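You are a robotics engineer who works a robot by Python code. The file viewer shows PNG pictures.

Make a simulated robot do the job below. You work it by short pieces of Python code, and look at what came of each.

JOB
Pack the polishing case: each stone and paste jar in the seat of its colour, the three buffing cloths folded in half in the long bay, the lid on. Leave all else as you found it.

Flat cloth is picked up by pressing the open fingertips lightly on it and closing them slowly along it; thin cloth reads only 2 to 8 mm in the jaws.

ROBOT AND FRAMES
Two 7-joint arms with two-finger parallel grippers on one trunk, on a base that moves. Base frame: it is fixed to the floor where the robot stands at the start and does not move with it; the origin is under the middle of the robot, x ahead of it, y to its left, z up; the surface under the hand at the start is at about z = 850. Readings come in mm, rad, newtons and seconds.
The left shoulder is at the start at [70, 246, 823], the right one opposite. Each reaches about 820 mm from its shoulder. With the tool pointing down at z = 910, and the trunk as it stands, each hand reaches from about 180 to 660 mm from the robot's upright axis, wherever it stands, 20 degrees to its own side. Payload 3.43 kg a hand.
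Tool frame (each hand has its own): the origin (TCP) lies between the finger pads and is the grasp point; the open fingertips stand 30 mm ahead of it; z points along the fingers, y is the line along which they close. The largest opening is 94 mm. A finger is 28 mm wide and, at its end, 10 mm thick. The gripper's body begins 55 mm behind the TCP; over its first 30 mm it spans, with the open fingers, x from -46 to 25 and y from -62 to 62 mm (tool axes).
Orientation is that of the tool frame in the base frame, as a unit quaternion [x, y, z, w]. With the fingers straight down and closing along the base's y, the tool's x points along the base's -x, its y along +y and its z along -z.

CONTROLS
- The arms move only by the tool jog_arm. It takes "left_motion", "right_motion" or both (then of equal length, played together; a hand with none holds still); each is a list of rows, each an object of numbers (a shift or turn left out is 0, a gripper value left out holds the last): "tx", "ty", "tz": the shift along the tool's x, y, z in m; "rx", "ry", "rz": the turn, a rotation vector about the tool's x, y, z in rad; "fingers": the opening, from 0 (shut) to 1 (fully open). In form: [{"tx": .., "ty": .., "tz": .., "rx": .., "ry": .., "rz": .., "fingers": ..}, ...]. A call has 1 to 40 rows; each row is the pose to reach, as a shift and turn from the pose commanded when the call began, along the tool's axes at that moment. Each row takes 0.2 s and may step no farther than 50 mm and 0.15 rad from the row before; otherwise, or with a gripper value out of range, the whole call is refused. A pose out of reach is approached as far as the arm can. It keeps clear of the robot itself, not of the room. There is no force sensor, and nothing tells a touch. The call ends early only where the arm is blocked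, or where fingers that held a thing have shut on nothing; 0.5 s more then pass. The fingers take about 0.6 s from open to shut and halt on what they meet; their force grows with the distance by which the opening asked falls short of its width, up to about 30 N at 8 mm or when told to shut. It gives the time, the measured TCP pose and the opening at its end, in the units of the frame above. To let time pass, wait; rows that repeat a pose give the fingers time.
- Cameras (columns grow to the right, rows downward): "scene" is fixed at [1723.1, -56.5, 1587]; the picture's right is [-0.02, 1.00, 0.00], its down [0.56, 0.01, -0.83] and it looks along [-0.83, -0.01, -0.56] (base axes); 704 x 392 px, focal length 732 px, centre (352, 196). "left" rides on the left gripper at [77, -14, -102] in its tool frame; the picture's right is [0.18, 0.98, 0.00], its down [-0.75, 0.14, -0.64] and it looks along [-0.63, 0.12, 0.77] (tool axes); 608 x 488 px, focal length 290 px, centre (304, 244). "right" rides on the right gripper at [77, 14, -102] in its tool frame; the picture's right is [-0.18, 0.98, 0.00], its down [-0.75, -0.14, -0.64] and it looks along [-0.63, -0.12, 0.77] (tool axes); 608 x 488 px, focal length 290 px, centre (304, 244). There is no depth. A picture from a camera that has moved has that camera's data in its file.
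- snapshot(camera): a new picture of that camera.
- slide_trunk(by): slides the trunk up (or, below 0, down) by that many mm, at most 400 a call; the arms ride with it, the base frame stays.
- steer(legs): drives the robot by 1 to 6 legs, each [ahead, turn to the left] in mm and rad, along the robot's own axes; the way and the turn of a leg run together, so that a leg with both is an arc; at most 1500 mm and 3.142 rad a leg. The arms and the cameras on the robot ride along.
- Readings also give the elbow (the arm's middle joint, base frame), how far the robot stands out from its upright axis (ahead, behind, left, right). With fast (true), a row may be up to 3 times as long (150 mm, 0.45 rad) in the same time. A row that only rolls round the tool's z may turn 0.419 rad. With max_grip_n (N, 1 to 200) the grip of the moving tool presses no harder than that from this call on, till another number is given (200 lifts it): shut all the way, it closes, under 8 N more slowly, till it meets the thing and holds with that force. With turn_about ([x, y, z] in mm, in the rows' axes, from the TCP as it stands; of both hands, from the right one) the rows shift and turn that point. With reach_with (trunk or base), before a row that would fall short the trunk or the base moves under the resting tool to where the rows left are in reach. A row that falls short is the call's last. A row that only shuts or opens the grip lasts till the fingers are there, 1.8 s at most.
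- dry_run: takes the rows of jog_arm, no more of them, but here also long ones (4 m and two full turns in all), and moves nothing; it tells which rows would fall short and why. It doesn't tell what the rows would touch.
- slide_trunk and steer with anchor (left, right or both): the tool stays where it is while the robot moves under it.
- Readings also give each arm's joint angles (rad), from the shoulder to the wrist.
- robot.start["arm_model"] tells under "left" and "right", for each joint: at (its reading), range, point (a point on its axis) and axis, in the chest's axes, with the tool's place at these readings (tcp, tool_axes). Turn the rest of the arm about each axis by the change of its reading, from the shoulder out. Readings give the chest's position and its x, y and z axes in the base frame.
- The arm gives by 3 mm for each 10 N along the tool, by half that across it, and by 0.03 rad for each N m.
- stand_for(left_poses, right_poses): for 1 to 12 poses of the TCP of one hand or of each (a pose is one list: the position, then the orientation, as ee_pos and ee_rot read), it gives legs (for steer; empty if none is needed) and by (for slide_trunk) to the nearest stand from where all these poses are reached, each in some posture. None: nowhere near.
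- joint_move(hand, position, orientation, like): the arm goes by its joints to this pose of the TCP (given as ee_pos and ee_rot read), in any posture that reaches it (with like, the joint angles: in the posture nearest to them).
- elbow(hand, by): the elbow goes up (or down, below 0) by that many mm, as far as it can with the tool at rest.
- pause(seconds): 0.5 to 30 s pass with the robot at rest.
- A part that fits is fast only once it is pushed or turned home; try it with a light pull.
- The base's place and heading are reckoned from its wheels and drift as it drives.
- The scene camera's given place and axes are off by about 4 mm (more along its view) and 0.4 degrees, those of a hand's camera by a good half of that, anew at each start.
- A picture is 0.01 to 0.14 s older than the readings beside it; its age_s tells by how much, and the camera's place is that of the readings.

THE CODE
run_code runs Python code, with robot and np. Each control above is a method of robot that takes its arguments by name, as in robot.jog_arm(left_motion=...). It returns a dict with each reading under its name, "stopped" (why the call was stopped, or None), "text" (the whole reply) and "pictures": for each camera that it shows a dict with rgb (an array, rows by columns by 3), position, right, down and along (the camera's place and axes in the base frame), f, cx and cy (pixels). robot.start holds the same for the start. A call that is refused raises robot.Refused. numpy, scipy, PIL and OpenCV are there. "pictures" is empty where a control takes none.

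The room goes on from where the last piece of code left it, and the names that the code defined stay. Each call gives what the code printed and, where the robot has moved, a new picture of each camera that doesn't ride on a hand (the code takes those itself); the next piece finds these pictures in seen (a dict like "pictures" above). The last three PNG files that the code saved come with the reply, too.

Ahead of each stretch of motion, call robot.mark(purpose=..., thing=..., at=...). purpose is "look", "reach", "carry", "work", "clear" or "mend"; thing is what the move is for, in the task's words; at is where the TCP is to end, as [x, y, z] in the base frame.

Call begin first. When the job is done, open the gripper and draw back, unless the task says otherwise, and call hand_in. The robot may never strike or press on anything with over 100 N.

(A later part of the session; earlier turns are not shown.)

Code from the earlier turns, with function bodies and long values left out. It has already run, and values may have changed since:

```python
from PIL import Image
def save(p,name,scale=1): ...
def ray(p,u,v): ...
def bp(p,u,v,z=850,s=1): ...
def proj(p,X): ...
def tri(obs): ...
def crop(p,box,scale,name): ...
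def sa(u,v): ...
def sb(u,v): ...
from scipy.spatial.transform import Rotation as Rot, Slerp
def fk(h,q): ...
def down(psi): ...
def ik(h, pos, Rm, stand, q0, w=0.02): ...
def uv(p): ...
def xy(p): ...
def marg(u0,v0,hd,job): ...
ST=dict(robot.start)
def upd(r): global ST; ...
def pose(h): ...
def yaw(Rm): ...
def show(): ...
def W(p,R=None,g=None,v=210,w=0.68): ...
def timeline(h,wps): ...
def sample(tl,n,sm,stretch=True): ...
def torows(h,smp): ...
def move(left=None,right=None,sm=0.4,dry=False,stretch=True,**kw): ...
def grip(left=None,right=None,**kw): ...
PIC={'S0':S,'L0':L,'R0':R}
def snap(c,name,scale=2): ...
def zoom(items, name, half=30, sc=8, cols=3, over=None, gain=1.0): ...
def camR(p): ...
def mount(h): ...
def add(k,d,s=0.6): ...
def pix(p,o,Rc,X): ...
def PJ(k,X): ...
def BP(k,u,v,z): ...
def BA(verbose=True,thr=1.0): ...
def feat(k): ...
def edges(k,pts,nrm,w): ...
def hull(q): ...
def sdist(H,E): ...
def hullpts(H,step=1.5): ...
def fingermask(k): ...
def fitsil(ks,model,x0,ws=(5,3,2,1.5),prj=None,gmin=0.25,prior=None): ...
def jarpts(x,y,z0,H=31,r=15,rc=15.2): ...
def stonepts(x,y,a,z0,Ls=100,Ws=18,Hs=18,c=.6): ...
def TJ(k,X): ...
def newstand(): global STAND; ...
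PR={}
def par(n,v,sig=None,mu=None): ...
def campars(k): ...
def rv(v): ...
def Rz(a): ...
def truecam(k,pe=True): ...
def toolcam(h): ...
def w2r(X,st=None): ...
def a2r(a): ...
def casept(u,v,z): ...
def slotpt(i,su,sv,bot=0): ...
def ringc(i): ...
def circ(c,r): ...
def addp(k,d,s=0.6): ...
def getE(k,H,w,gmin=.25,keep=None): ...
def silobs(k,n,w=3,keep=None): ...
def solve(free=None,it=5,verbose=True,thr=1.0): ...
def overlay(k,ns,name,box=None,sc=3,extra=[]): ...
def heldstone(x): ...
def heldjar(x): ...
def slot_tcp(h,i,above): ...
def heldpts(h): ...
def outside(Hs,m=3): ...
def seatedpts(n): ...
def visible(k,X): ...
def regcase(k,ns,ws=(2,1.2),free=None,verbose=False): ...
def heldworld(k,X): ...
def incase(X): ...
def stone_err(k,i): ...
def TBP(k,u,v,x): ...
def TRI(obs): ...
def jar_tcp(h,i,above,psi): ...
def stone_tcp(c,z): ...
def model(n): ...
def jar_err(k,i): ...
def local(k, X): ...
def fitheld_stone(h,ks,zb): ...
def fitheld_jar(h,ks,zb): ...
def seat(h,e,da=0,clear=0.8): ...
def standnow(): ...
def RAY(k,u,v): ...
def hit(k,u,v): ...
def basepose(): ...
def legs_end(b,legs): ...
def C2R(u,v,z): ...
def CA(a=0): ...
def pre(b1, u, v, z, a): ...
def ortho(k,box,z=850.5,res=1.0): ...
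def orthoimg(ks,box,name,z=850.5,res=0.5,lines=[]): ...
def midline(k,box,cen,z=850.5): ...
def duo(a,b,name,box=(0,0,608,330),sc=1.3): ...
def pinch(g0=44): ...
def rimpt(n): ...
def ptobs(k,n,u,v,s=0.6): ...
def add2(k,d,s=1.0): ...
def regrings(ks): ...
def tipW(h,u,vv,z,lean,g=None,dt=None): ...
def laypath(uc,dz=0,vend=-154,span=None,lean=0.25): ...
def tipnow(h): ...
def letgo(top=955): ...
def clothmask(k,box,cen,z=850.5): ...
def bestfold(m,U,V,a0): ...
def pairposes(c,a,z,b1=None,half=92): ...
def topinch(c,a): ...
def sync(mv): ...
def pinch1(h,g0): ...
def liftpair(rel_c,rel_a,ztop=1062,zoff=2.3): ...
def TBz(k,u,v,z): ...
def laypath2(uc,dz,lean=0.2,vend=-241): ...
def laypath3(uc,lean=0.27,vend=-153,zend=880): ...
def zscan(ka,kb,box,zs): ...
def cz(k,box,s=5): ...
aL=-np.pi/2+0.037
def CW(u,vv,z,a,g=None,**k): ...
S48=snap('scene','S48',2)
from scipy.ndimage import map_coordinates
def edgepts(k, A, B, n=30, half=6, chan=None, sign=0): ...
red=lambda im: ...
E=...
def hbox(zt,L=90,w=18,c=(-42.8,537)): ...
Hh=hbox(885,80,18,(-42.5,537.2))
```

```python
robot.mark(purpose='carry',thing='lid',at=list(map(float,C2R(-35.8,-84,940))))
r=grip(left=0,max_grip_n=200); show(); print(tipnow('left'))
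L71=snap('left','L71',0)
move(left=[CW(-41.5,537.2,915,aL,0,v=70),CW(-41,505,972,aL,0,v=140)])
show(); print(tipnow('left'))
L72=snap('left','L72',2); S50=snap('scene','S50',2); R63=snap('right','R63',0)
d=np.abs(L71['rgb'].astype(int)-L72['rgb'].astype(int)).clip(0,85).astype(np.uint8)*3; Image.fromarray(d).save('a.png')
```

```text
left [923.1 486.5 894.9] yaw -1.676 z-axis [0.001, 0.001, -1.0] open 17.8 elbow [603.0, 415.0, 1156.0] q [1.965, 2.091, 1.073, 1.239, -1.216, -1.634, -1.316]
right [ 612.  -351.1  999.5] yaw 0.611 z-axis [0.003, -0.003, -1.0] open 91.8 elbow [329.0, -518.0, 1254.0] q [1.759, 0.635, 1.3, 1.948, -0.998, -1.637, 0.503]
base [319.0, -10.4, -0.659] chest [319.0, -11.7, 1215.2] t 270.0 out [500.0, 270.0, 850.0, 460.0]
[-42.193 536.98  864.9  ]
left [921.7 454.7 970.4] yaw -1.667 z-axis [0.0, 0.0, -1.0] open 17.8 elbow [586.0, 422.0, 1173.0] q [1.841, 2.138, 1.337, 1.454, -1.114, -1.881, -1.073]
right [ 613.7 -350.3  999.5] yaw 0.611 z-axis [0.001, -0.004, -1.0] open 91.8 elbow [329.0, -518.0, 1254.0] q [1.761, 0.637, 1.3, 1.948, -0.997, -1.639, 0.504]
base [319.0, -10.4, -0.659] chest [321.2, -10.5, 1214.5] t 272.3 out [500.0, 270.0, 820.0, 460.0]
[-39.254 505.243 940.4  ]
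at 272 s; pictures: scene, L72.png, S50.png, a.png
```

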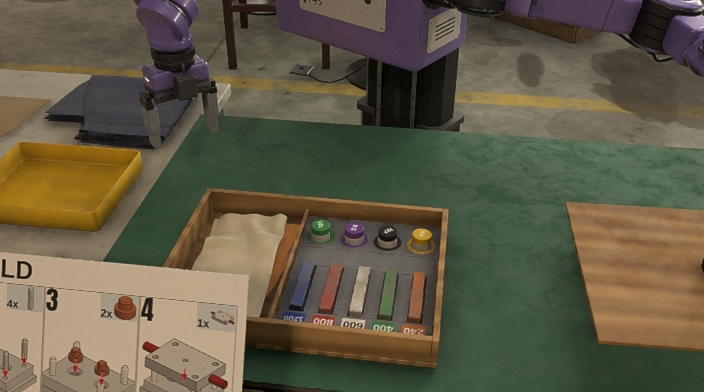

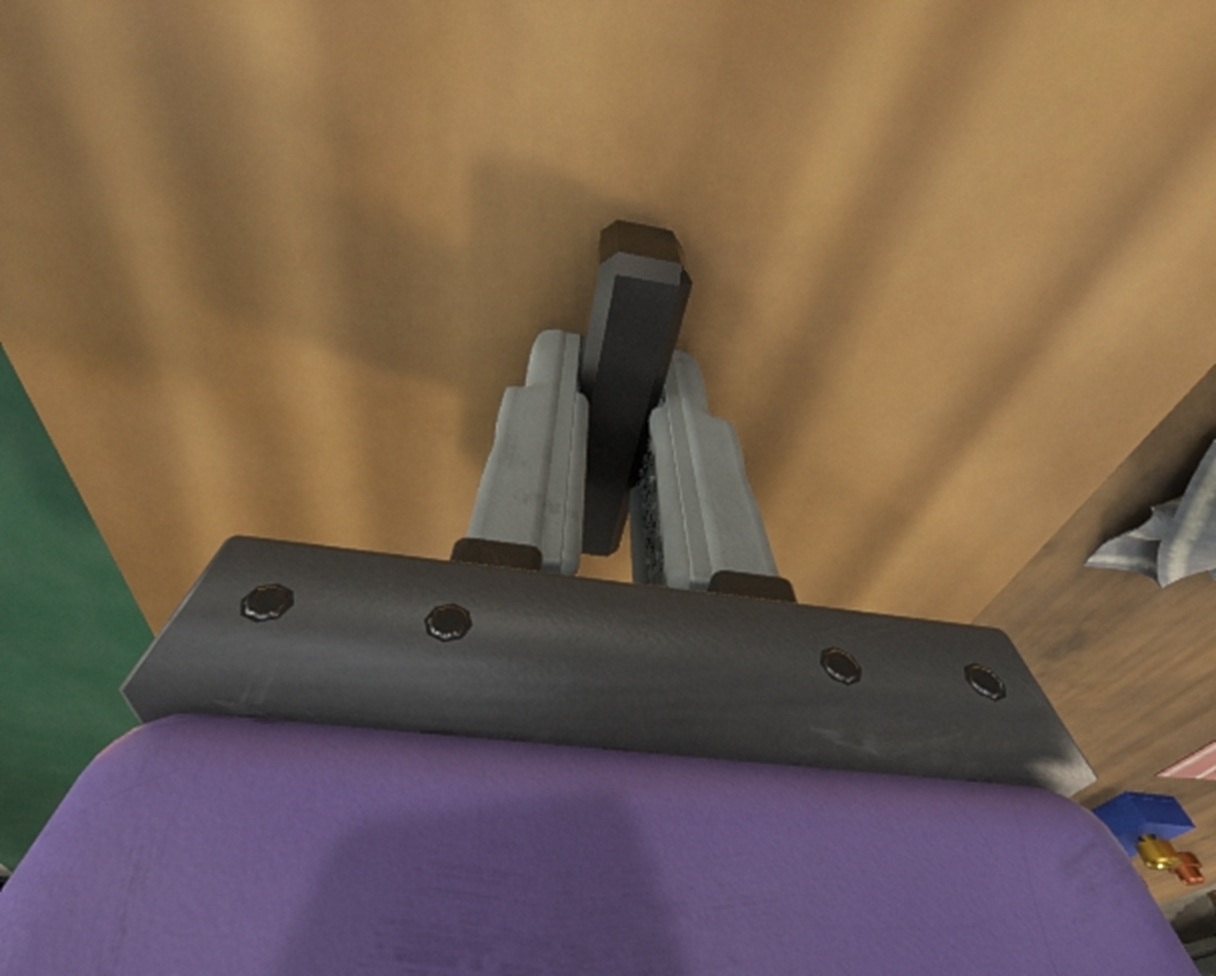

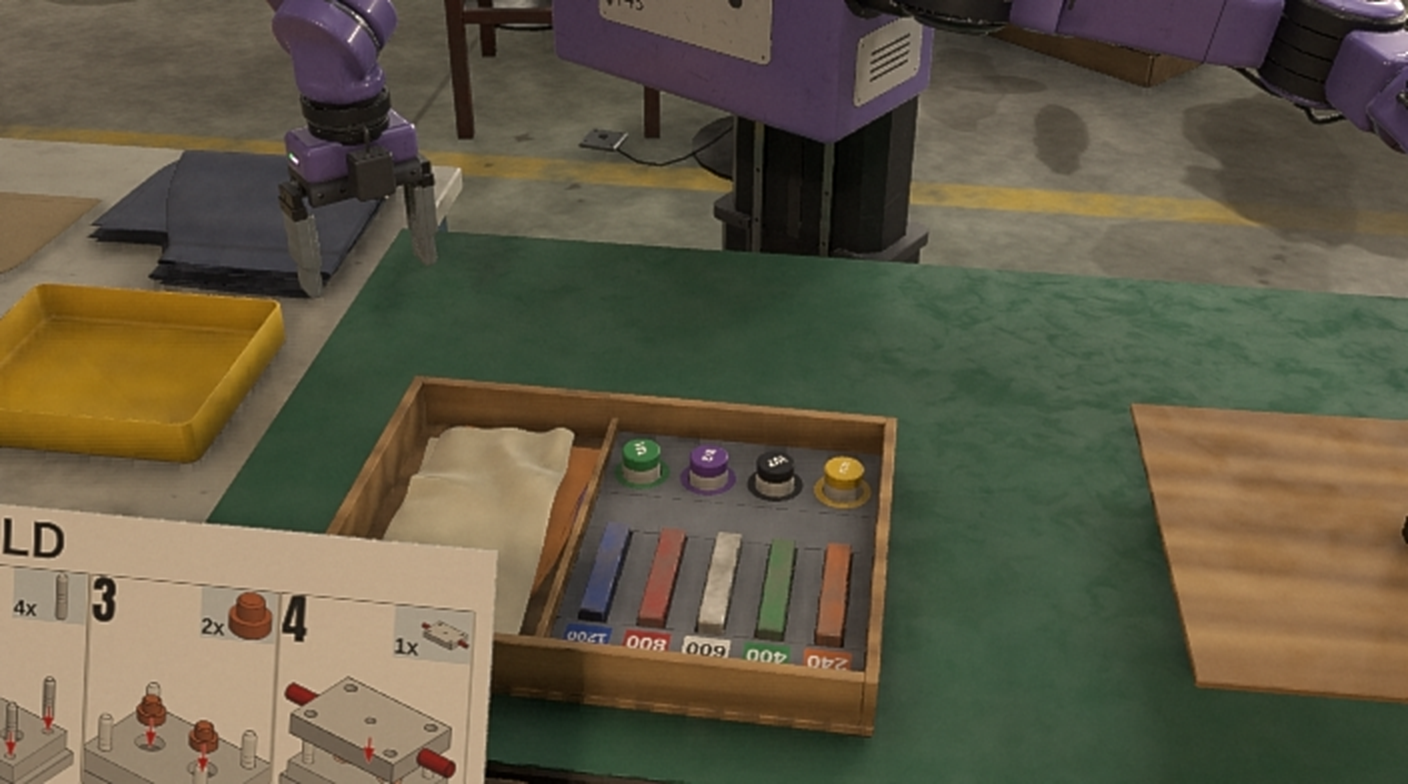

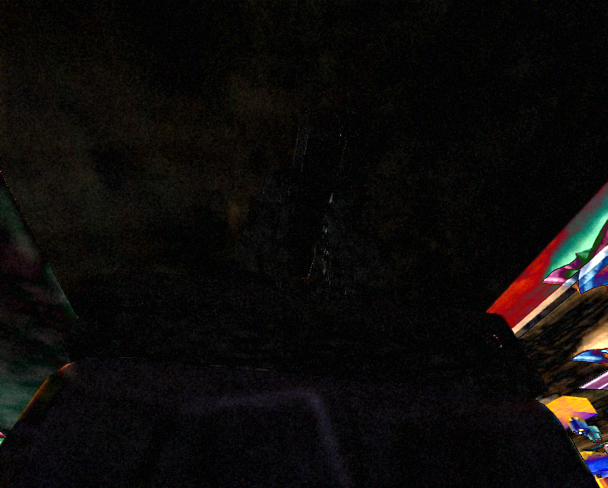

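```python
def truetool(k):
    h=PIC[k]['cam']; o,Rc=truecam(k); t,Rm=toolcam(h); Rt=Rc@Rm.T; return o-Rt@t,Rt
def lidedges(k,z):
    out={}
    for n,(A,B) in {'near':((3,177),(74,313)),'far':((604,186),(493,306))}.items():
        e=edgepts(k,A,B,half=9 if k=='L70' else 4,chan=lambda im: im[...,0]-0.5*im[...,1]); P=np.array([incase(BP(k,u,v,z)) for u,v in e]); c=np.polyfit(P[:,1]-537.2,P[:,0],1); r=P[:,0]-np.polyval(c,P[:,1]-537.2)
        print(k,n,c,r.std().round(2),P[0],P[-1]); out[n]=(c,P)
    return out
e0=lidedges('L70',861.1); e1=lidedges('L71',861.1)
for k in('L69','L70','L71'): p,Rt=truetool(k); print(k,incase(p),'yaw',np.arctan2(-Rt[1,0],-Rt[0,0])-PR['case'][2],Rt[:,2])
Hh=hbox(885,80,18,(-42.5,537.2))
overlay('L71',[],'a.png',box=(230,90,400,300),sc=5,extra=[hull(PJ('L71',Hh))])
```

```text
L70 near [  -0.033 -193.721] 0.37 [-191.125  513.515  861.1  ] [-189.089  400.16   861.1  ]
L70 far [ -0.038 109.484] 0.03 [108.065 573.792 861.1  ] [111.796 475.911 861.1  ]
L71 near [  -0.036 -193.907] 0.03 [-193.034  512.253  861.1  ] [-188.989  399.029  861.1  ]
L71 far [ -0.039 109.914] 0.03 [108.515 573.175 861.1  ] [112.415 474.065 861.1  ]
L69 [ -43.8    529.743 1060.722] yaw -1.5303577214784476 [-0.003 -0.    -1.   ]
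L70 [-40.844 537.503 893.029] yaw -1.5393735061695912 [ 0.003  0.    -1.   ]
L71 [-42.241 537.033 894.989] yaw -1.5373952034175102 [ 0.002 -0.001 -1.   ]
at 272 s; pictures: a.png
```

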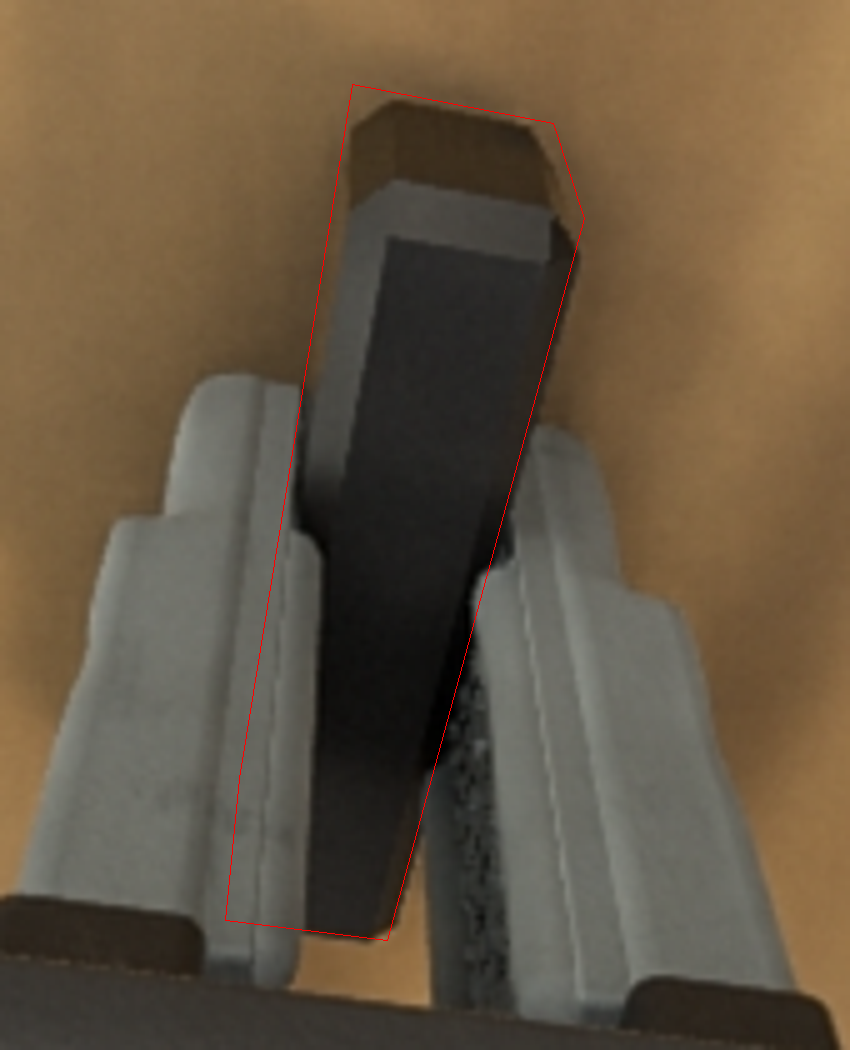

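```python
p71,Rt71=truetool('L71')
lidR=Rt71.T@Rz(PR['case'][2]+0.0372); lidp=Rt71.T@(casept(-42.3,537.1,861.1)-p71); print(lidp,lidR)
aP=-1.5746
robot.mark(purpose='carry',thing='lid',at=list(map(float,C2R(-35.8,-84,941))))
move(left=[CW(-39,300,985,aP+0.025,0),CW(-36,-50,980,aP,0),CW(-35.8,-84,968,aP,0,v=100),CW(-35.8,-84,956,aP,0,v=40)],sm=0.6)
show(); print(tipnow('left'))
L73=snap('left','L73',2); S51=snap('scene','S51',2); R64=snap('right','R64',2)
```

```text
[ 0.085 -0.136 33.888] [[ 0.004  1.    -0.   ]
 [ 1.    -0.004  0.002]
 [ 0.002 -0.    -1.   ]]
!! off by 2.8 left time_s: 277.0
left_ee_pos: [842.3, -130.1, 957.9]
left_ee_rot: [0.757, 0.653, 0.001, 0.001]
left_opening: 17.8
left_joint angles: [1.649, 0.953, 1.295, 1.869, -1.112, -1.616, 0.339]
left_elbow: [811.0, 197.0, 1221.0]
right_ee_pos: [613.5, -351.3, 999.1]
right_ee_rot: [-0.301, 0.954, -0.001, -0.001]
right_opening: 91.8
right_joint angles: [1.761, 0.637, 1.3, 1.948, -0.995, -1.641, 0.504]
right_elbow: [328.0, -518.0, 1254.0]
left joints allow a turn about the tool's z of: [3.491, -4.189]
trunk travel left (down, up): [-794.0, 46.0]
robot x, y, heading: [319.0, -10.5, -0.659]
stands out: [540.0, 270.0, 540.0, 460.0]
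chest position: [321.0, -11.7, 1214.0]
chest axes: [[0.7908, -0.6121, -0.0009], [0.6121, 0.7908, -0.0004], [0.001, -0.0002, 1.0]]
left [ 842.3 -130.1  957.9] yaw -1.718 z-axis [0.003, -0.0, -1.0] open 17.8 elbow [811.0, 197.0, 1221.0] q [1.649, 0.953, 1.295, 1.869, -1.112, -1.616, 0.339]
right [ 613.5 -351.3  999.1] yaw 0.611 z-axis [-0.001, -0.003, -1.0] open 91.8 elbow [328.0, -518.0, 1254.0] q [1.761, 0.637, 1.3, 1.948, -0.995, -1.641, 0.504]
base [319.0, -10.5, -0.659] chest [321.0, -11.7, 1214.0] t 277.0 out [540.0, 270.0, 540.0, 460.0]
[-37.561 -84.915 927.9  ]
at 277 s; pictures: scene, L73.png, S51.png, R64.png
```

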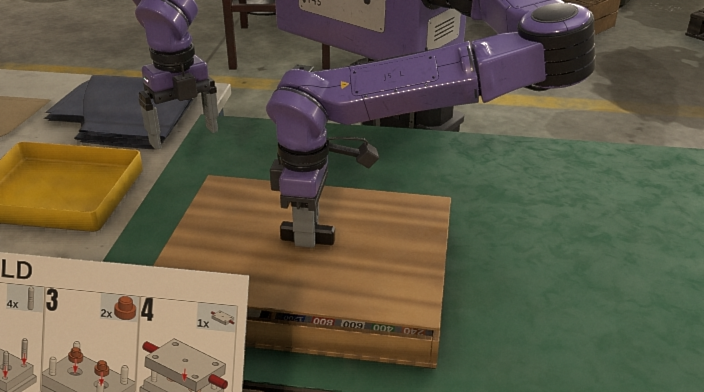

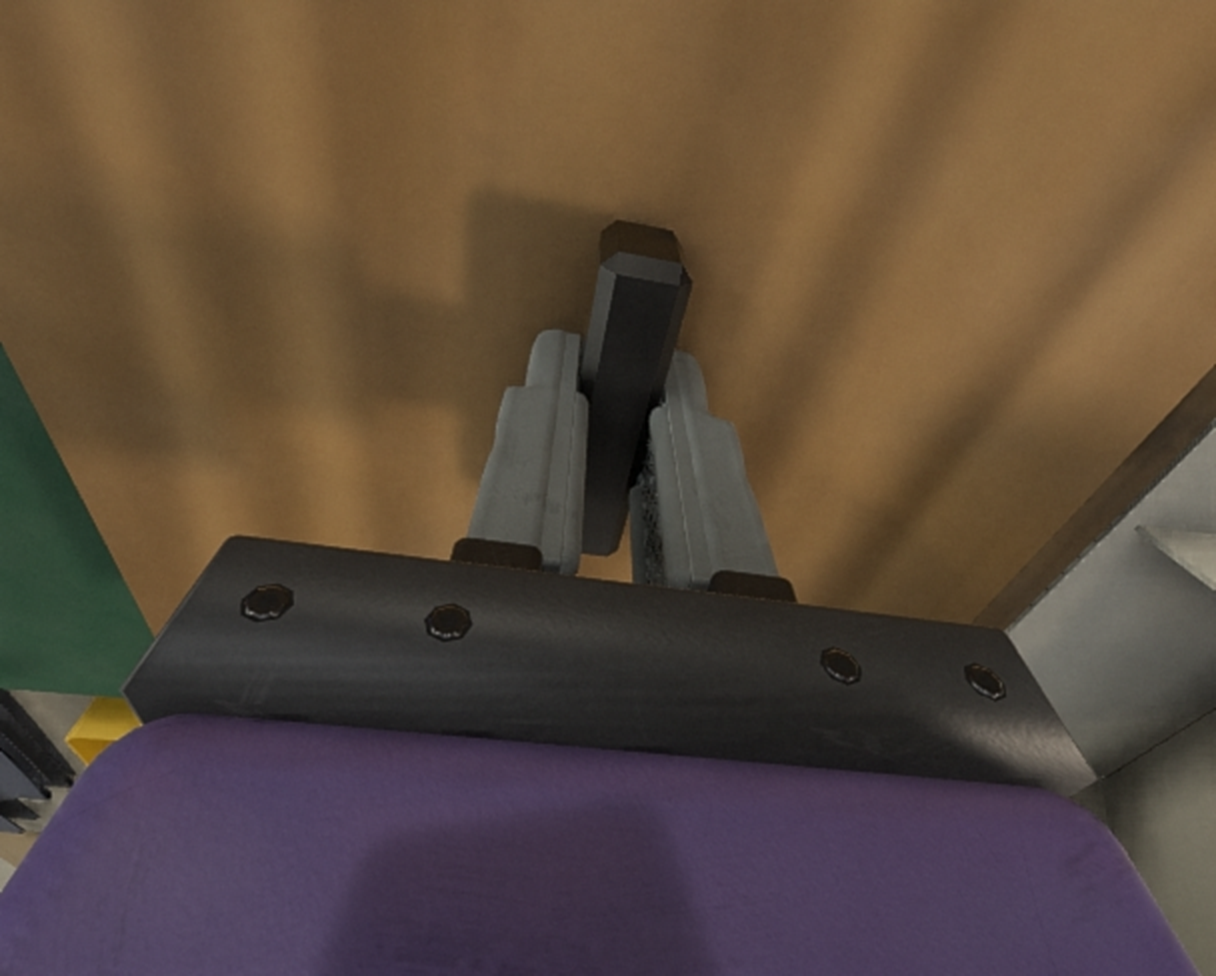

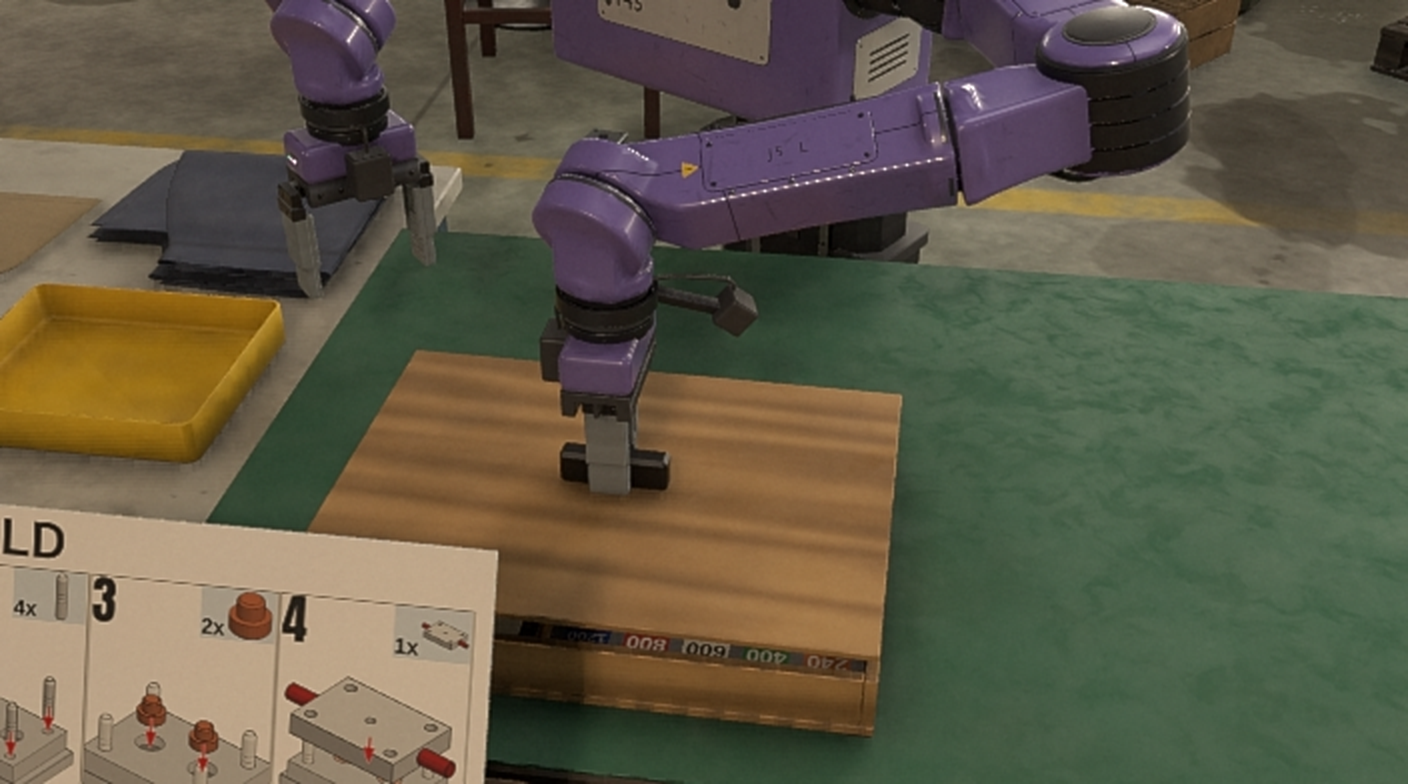

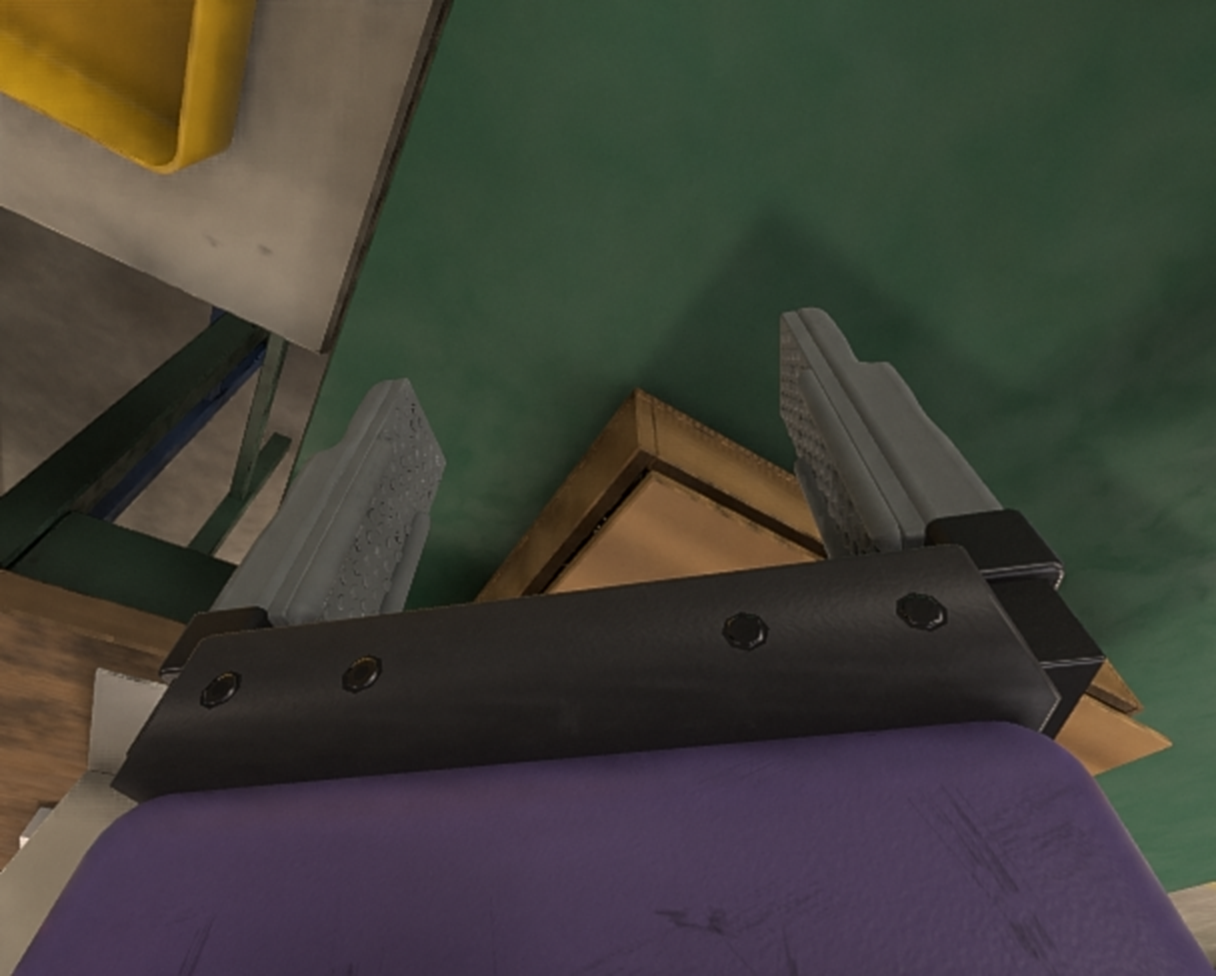

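```python
rg=lambda im: im[...,0]-0.6*im[...,1]
def edgeline(k,axis,c,rng,z,half=3,chan=rg,sign=0):
    A,B=[PJ(k,casept(c,t,z) if axis=='u' else casept(t,c,z)) for t in rng]
    e=edgepts(k,A,B,n=40,half=half,chan=chan,sign=sign); P=np.array([incase(BP(k,u,v,z)) for u,v in e])
    i,j=(0,1) if axis=='u' else (1,0); m=np.mean(rng); cf=np.polyfit(P[:,j]-m,P[:,i],1); r=P[:,i]-np.polyval(cf,P[:,j]-m)
    ok=abs(r)<max(2*r.std(),.2); cf=np.polyfit(P[ok,j]-m,P[ok,i],1); r=(P[:,i]-np.polyval(cf,P[:,j]-m))[ok]
    return cf[1],(-cf[0] if axis=='u' else cf[0]),r.std()
def lidnow(k):
    p,Rt=truetool(k); c=incase(p+Rt@lidp); Rl=Rz(-PR['case'][2])@Rt@lidR; return c,Rot.from_matrix(Rl).as_rotvec()
print('lid by arm',*lidnow('L73'))
zl=lidnow('L73')[0][2]
for k,z in(('S48',901.5),('S51',zl)):
    print(k,'near',np.round(edgeline(k,'u',-187.5,(-275,108),z),4),'right',np.round(edgeline(k,'v',-286.5,(-175,-10),z),4),'left',np.round(edgeline(k,'v',118.5,(-175,105),z),4))
zoom([('S48',447,211),('S51',449,199),('S48',438,340),('S51',440,331),('S48',209,191),('S51',208,177)],'a.png',half=16,sc=12,cols=2,over={k:[PJ(k,np.array([casept(u,v,z) for u,v in[(-187.1,-286.5),(-187.1,118.5),(115.4,118.5),(115.4,-286.5),(-187.1,-286.5)]]))] for k,z in(('S48',901.5),('S51',zl))})
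ov=[PJ('R64',np.array([casept(u,v,z) for u,v in[(-187.1,-286.5),(-187.1,118.5),(115.4,118.5),(115.4,-286.5),(-187.1,-286.5)]])) for z in(901.5,zl)]
zoom([('R64',325,232),('R64',570,365)],'b.png',half=25,sc=13,cols=2,over={'R64':ov})
```

```text
lid by arm [-37.675 -84.754 924.083] [-0.002 -0.002 -0.004]
S48 near [-186.552   -0.       0.285] right [-286.615   -0.       0.096] left [119.011   0.001   0.142]
S51 near [-189.554   -0.013    0.896] right [-286.134   -0.011    0.079] left [119.85   -0.009   0.155]
at 277 s; pictures: a.png, b.png
```

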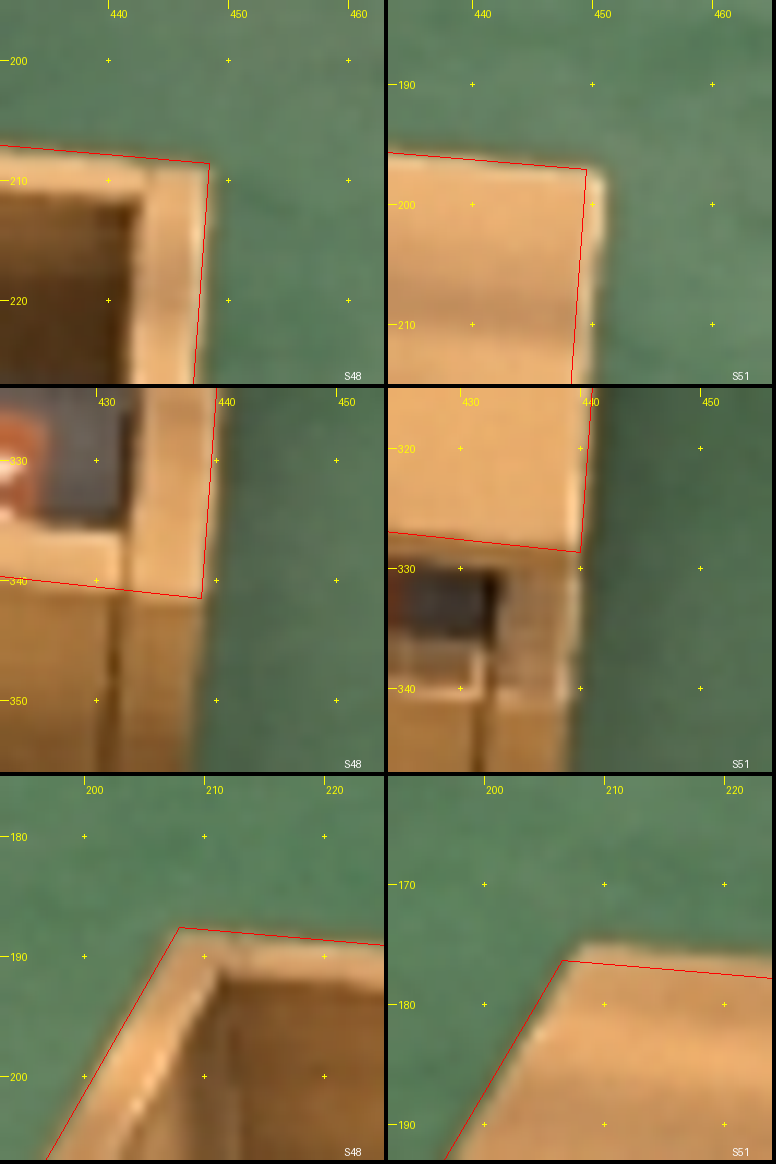

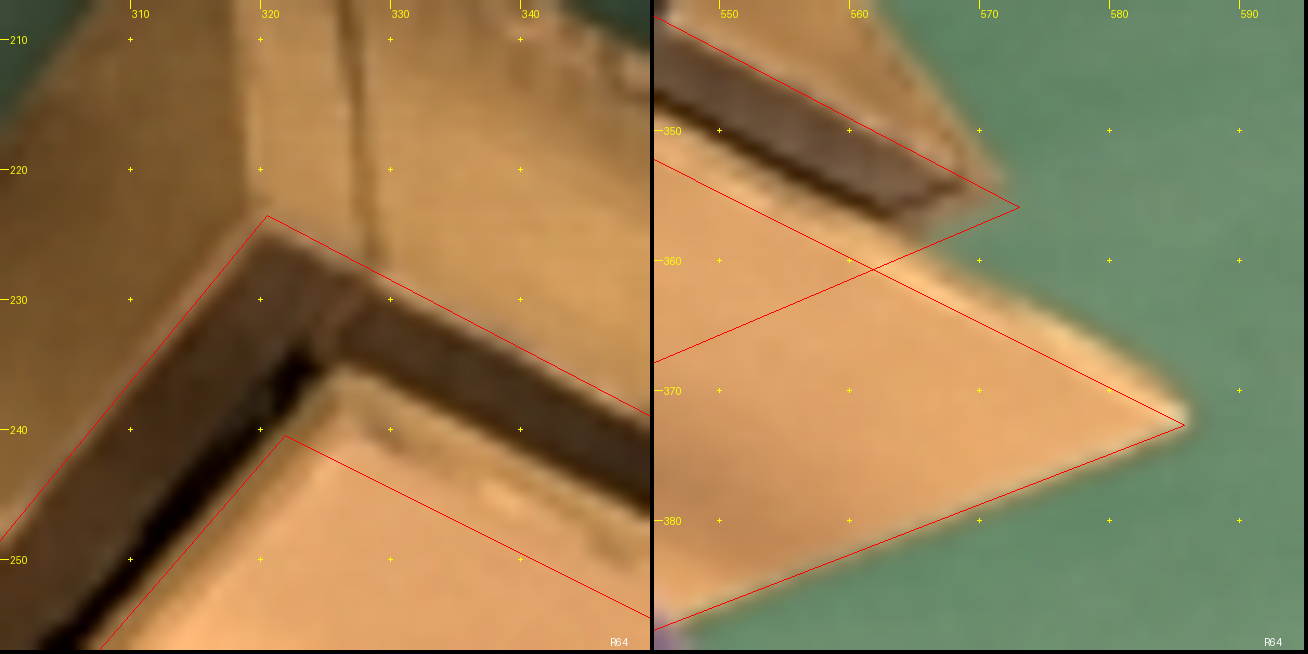

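```python
def rel(du,dv,dz,da=0,n=4,g=0,hold=0,**k):
    s=(1-np.cos(np.pi*np.arange(1,n+1)/n))/2
    rows=[dict(tx=float(dv*t/1000),ty=float(du*t/1000),tz=float(-dz*t/1000),rz=float(-da*t),fingers=g/94) for t in s]
    return rows+[rows[-1]]*hold
r=upd(robot.jog_arm(left_motion=rel(2.0,-0.2,-8.5,0.0105)))
def lidcheck(i):
    kL,kS,kR='L%d'%i,'S%d'%i,'R%d'%i
    snap('left',kL,0);snap('scene',kS,0);snap('right',kR,0)
    c,rv_=lidnow(kL); print('lid by arm',c,rv_,'open',ST['left_opening']); zl=c[2]
    ne=np.array([edgeline(kS,'u',-187.5,rg_,zl) for rg_ in((-275,-205),(-70,108))]); ne0=np.array([edgeline('S48','u',-187.5,rg_,901.5) for rg_ in((-275,-205),(-70,108))])
    print('near du',ne[:,0]-ne0[:,0],'angle',-((ne[1,0]-ne0[1,0])-(ne[0,0]-ne0[0,0]))/259)
    for nm,cc,rg_ in(('right',-286.5,(-175,-10)),('left',118.5,(-175,105))):
        print(nm,np.array(edgeline(kS,'v',cc,rg_,zl))-np.array(edgeline('S48','v',cc,rg_,901.5))*[1,1,0])
    ov=[PJ(kR,np.array([casept(u,v,z) for u,v in[(-187.1,-286.5),(-187.1,118.5),(115.4,118.5),(115.4,-286.5),(-187.1,-286.5)]])) for z in(901.5,zl)]
    zoom([(kR,323,228),(kR,570,360),(kS,440,335)],'b.png',half=20,sc=12,cols=3,over={kR:ov})
lidcheck(74)
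```

```text
lid by arm [-36.295 -84.276 915.446] [-0.002  0.     0.004] open 17.8
near du [-2.894 -1.794] angle -0.00424741510469825
right [ 0.662 -0.001  0.105]
left [ 1.744 -0.001  0.135]
at 278 s; pictures: scene, b.png
```

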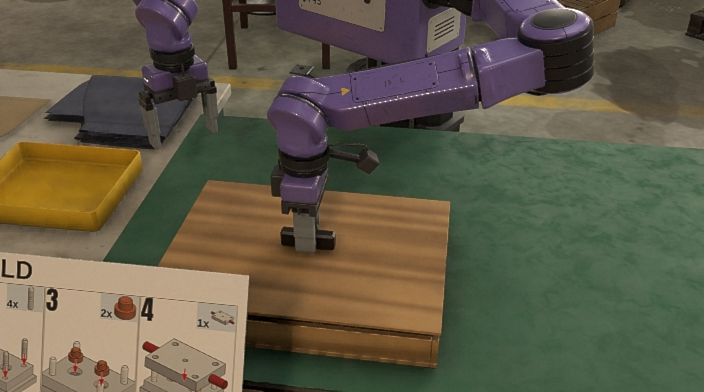

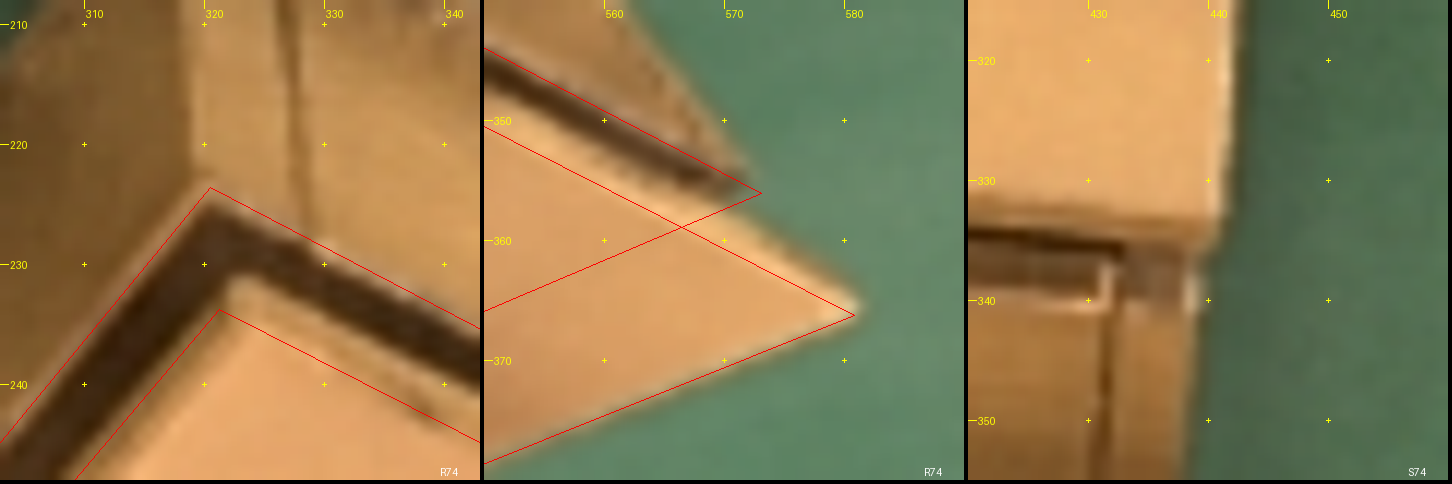

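```python
rows=rel(1.2,-1.0,-1.0,0.002,n=2)
b=rows[-1]
for dz in (2,4.5,6.5,7.5): rows.append(dict(b,tz=b['tz']+dz/1000))
r=upd(robot.jog_arm(left_motion=rows)); print(r['stopped'])
lidcheck(75)
```

```text
None
lid by arm [-35.137 -85.016 906.676] [-0.     0.002  0.01 ] open 17.8
near du [-0.134 -1.379] angle 0.00480413766296295
right [0.026 0.005 0.083]
left [0.931 0.004 0.161]
at 280 s; pictures: scene, b.png
```

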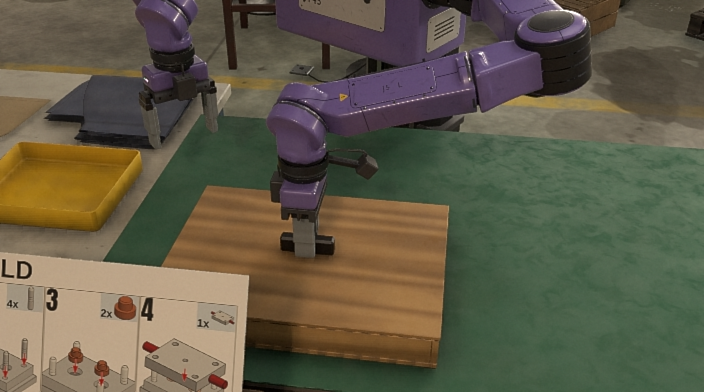

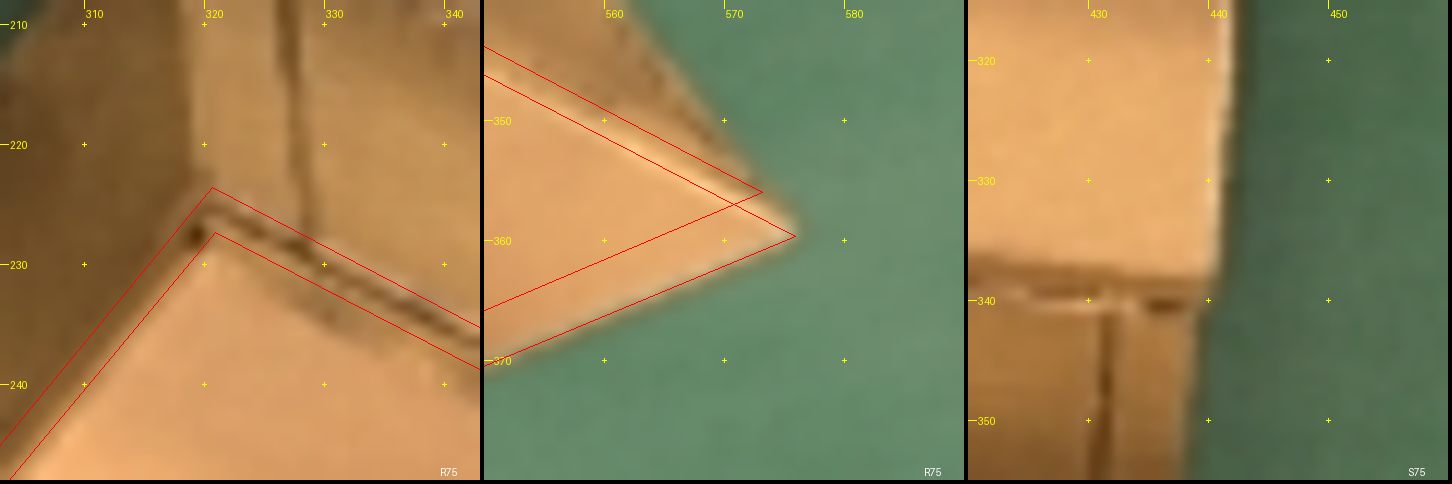

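```python
robot.mark(purpose='work',thing='lid',at=list(map(float,C2R(-35.8,-84,939))))
r=upd(robot.jog_arm(left_motion=rel(-0.2,-0.2,-8.0,-0.004,n=4,hold=1))); print(r['stopped']); show()
lidcheck(76)
d=np.abs(PIC['L76']['rgb'].astype(int)-PIC['L75']['rgb'].astype(int)).clip(0,85).astype(np.uint8)*3; Image.fromarray(d).save('a.png')
crop(PIC['S76'],(150,175,470,380),4,'c.png')
```

```text
None
left [ 845.  -130.6  940.3] yaw -1.702 z-axis [0.003, -0.0, -1.0] open 17.8 elbow [812.0, 193.0, 1211.0] q [1.587, 0.939, 1.311, 1.834, -1.157, -1.588, 0.328]
right [ 612.1 -350.4  999.5] yaw 0.611 z-axis [0.003, -0.003, -1.0] open 91.8 elbow [329.0, -518.0, 1254.0] q [1.758, 0.635, 1.299, 1.948, -1.0, -1.637, 0.503]
base [319.0, -10.5, -0.659] chest [319.3, -10.9, 1215.6] t 280.8 out [540.0, 270.0, 540.0, 460.0]
lid by arm [-35.037 -84.935 906.556] [-0.001  0.     0.009] open 17.8
near du [-0.059 -1.105] angle 0.004037003361494149
right [0.089 0.004 0.081]
left [0.921 0.004 0.159]
at 281 s; pictures: scene, b.png, a.png, c.png
```

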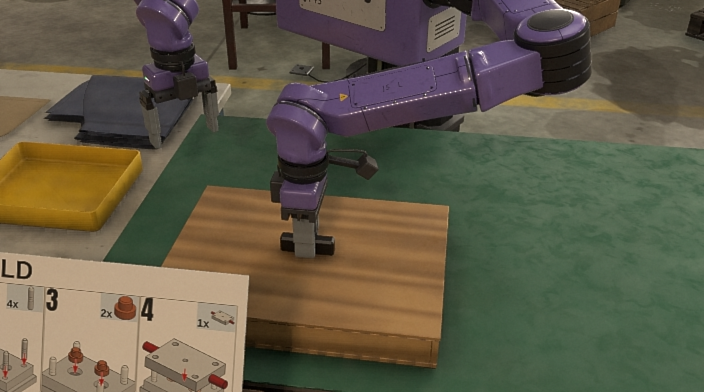

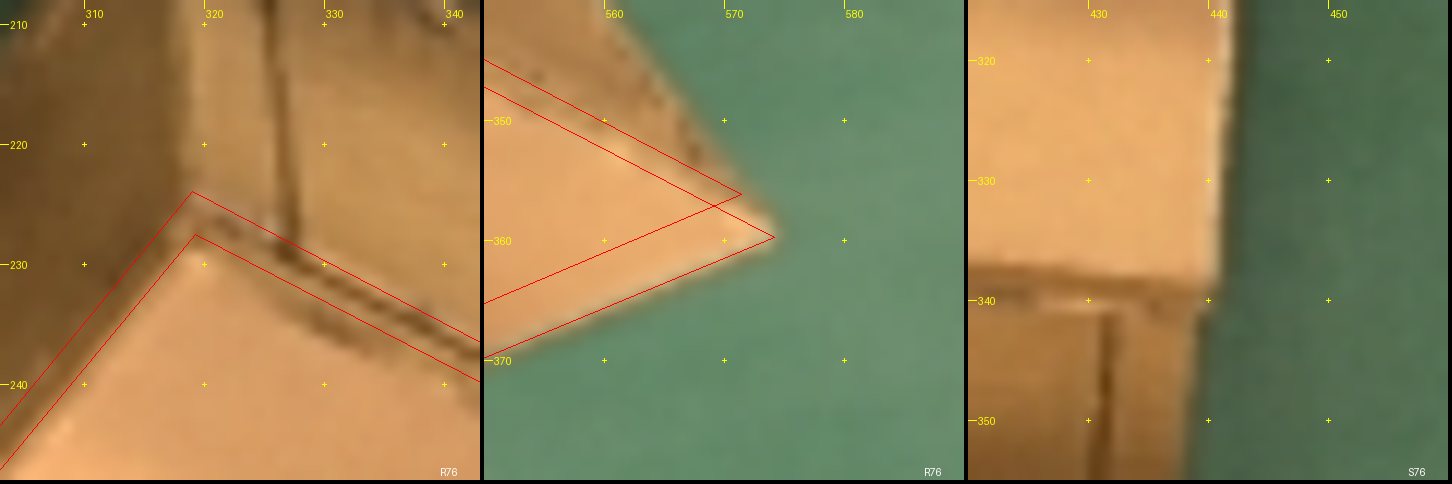

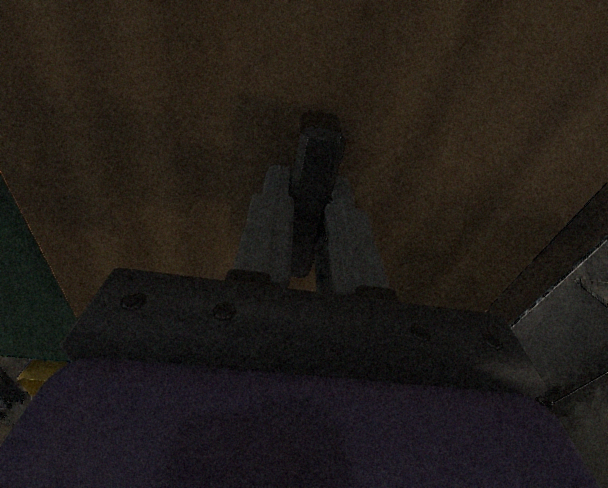

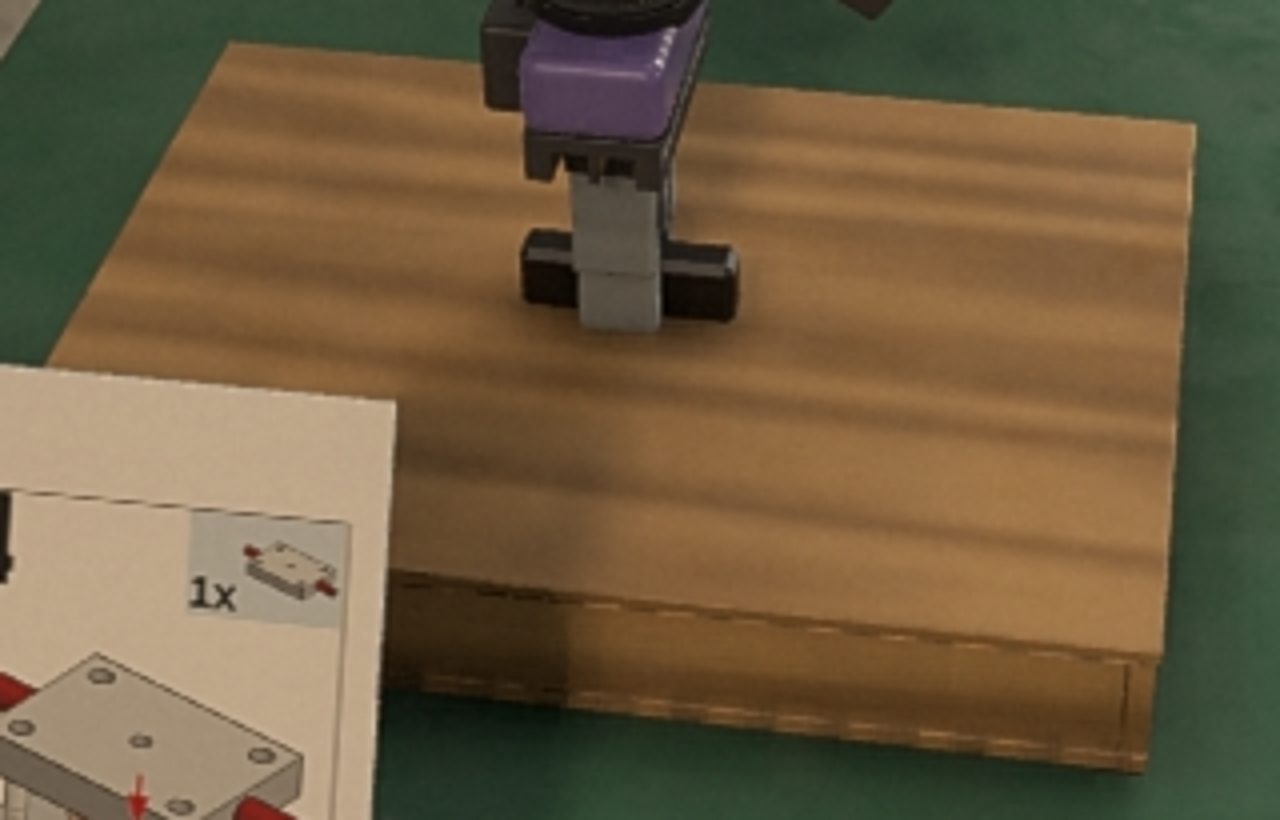

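```python
r=upd(robot.jog_arm(left_motion=rel(0,0,10.5,0,n=4))); print(r['stopped'])
lidcheck(77)
```

```text
None
lid by arm [-35.306 -85.205 908.985] [-0.003  0.002  0.011] open 17.8
near du [-0.704 -1.561] angle 0.003307517019045445
right [-0.387  0.006  0.068]
left [0.772 0.005 0.165]
at 282 s; pictures: scene, b.png
```

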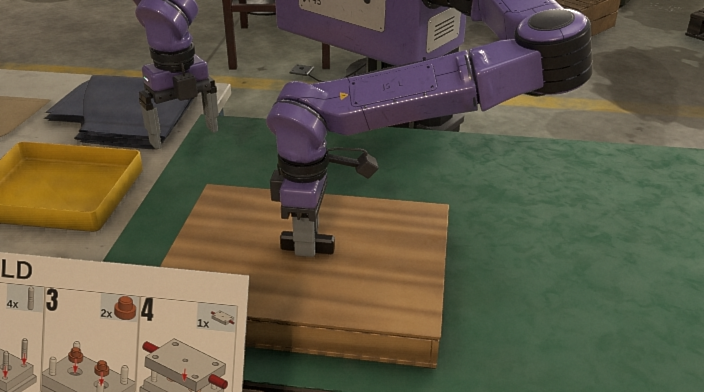

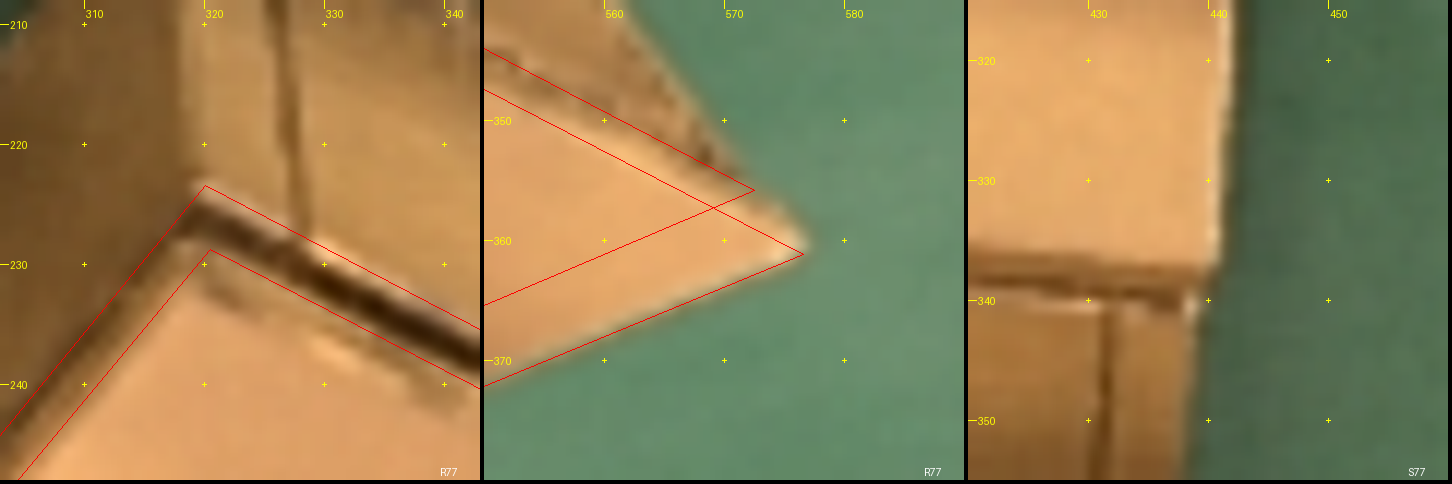

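```python
robot.mark(purpose='work',thing='lid',at=list(map(float,C2R(-35.8,-84,940))))
def row(du,dv,dz,da,g=0): return dict(tx=dv/1000,ty=du/1000,tz=-dz/1000,rz=-da,fingers=g/94)
rows=[row(0,0,3,0),row(0,0,9,-0.002),row(0.2,0,12,-0.005),row(0.2,0,9,-0.005),row(0.2,0,4,-0.005),row(0.2,0,0,-0.005),row(0.2,0,-4,-0.005),row(0.2,0,-8,-0.005),row(0.2,0,-12,-0.005),row(0.2,0,-14.5,-0.005),row(0.2,0,-14.5,-0.005)]
r=upd(robot.jog_arm(left_motion=rows)); print(r['stopped']); show()
lidcheck(78)
```

```text
None
left [ 845.1 -131.   940.2] yaw -1.708 z-axis [0.003, -0.0, -1.0] open 17.8 elbow [812.0, 192.0, 1210.0] q [1.593, 0.935, 1.307, 1.831, -1.152, -1.588, 0.319]
right [ 611.  -349.6 1000.2] yaw 0.611 z-axis [0.004, -0.005, -1.0] open 91.8 elbow [329.0, -518.0, 1253.0] q [1.763, 0.637, 1.3, 1.95, -0.995, -1.641, 0.506]
base [319.0, -10.4, -0.659] chest [318.1, -10.3, 1213.5] t 284.3 out [540.0, 270.0, 540.0, 460.0]
lid by arm [-34.723 -85.437 906.429] [-0.001 -0.001  0.003] open 17.8
near du [-0.762 -0.581] angle -0.0006990420079899223
right [-0.071 -0.002  0.078]
left [ 0.559 -0.001  0.171]
at 284 s; pictures: scene, b.png
```

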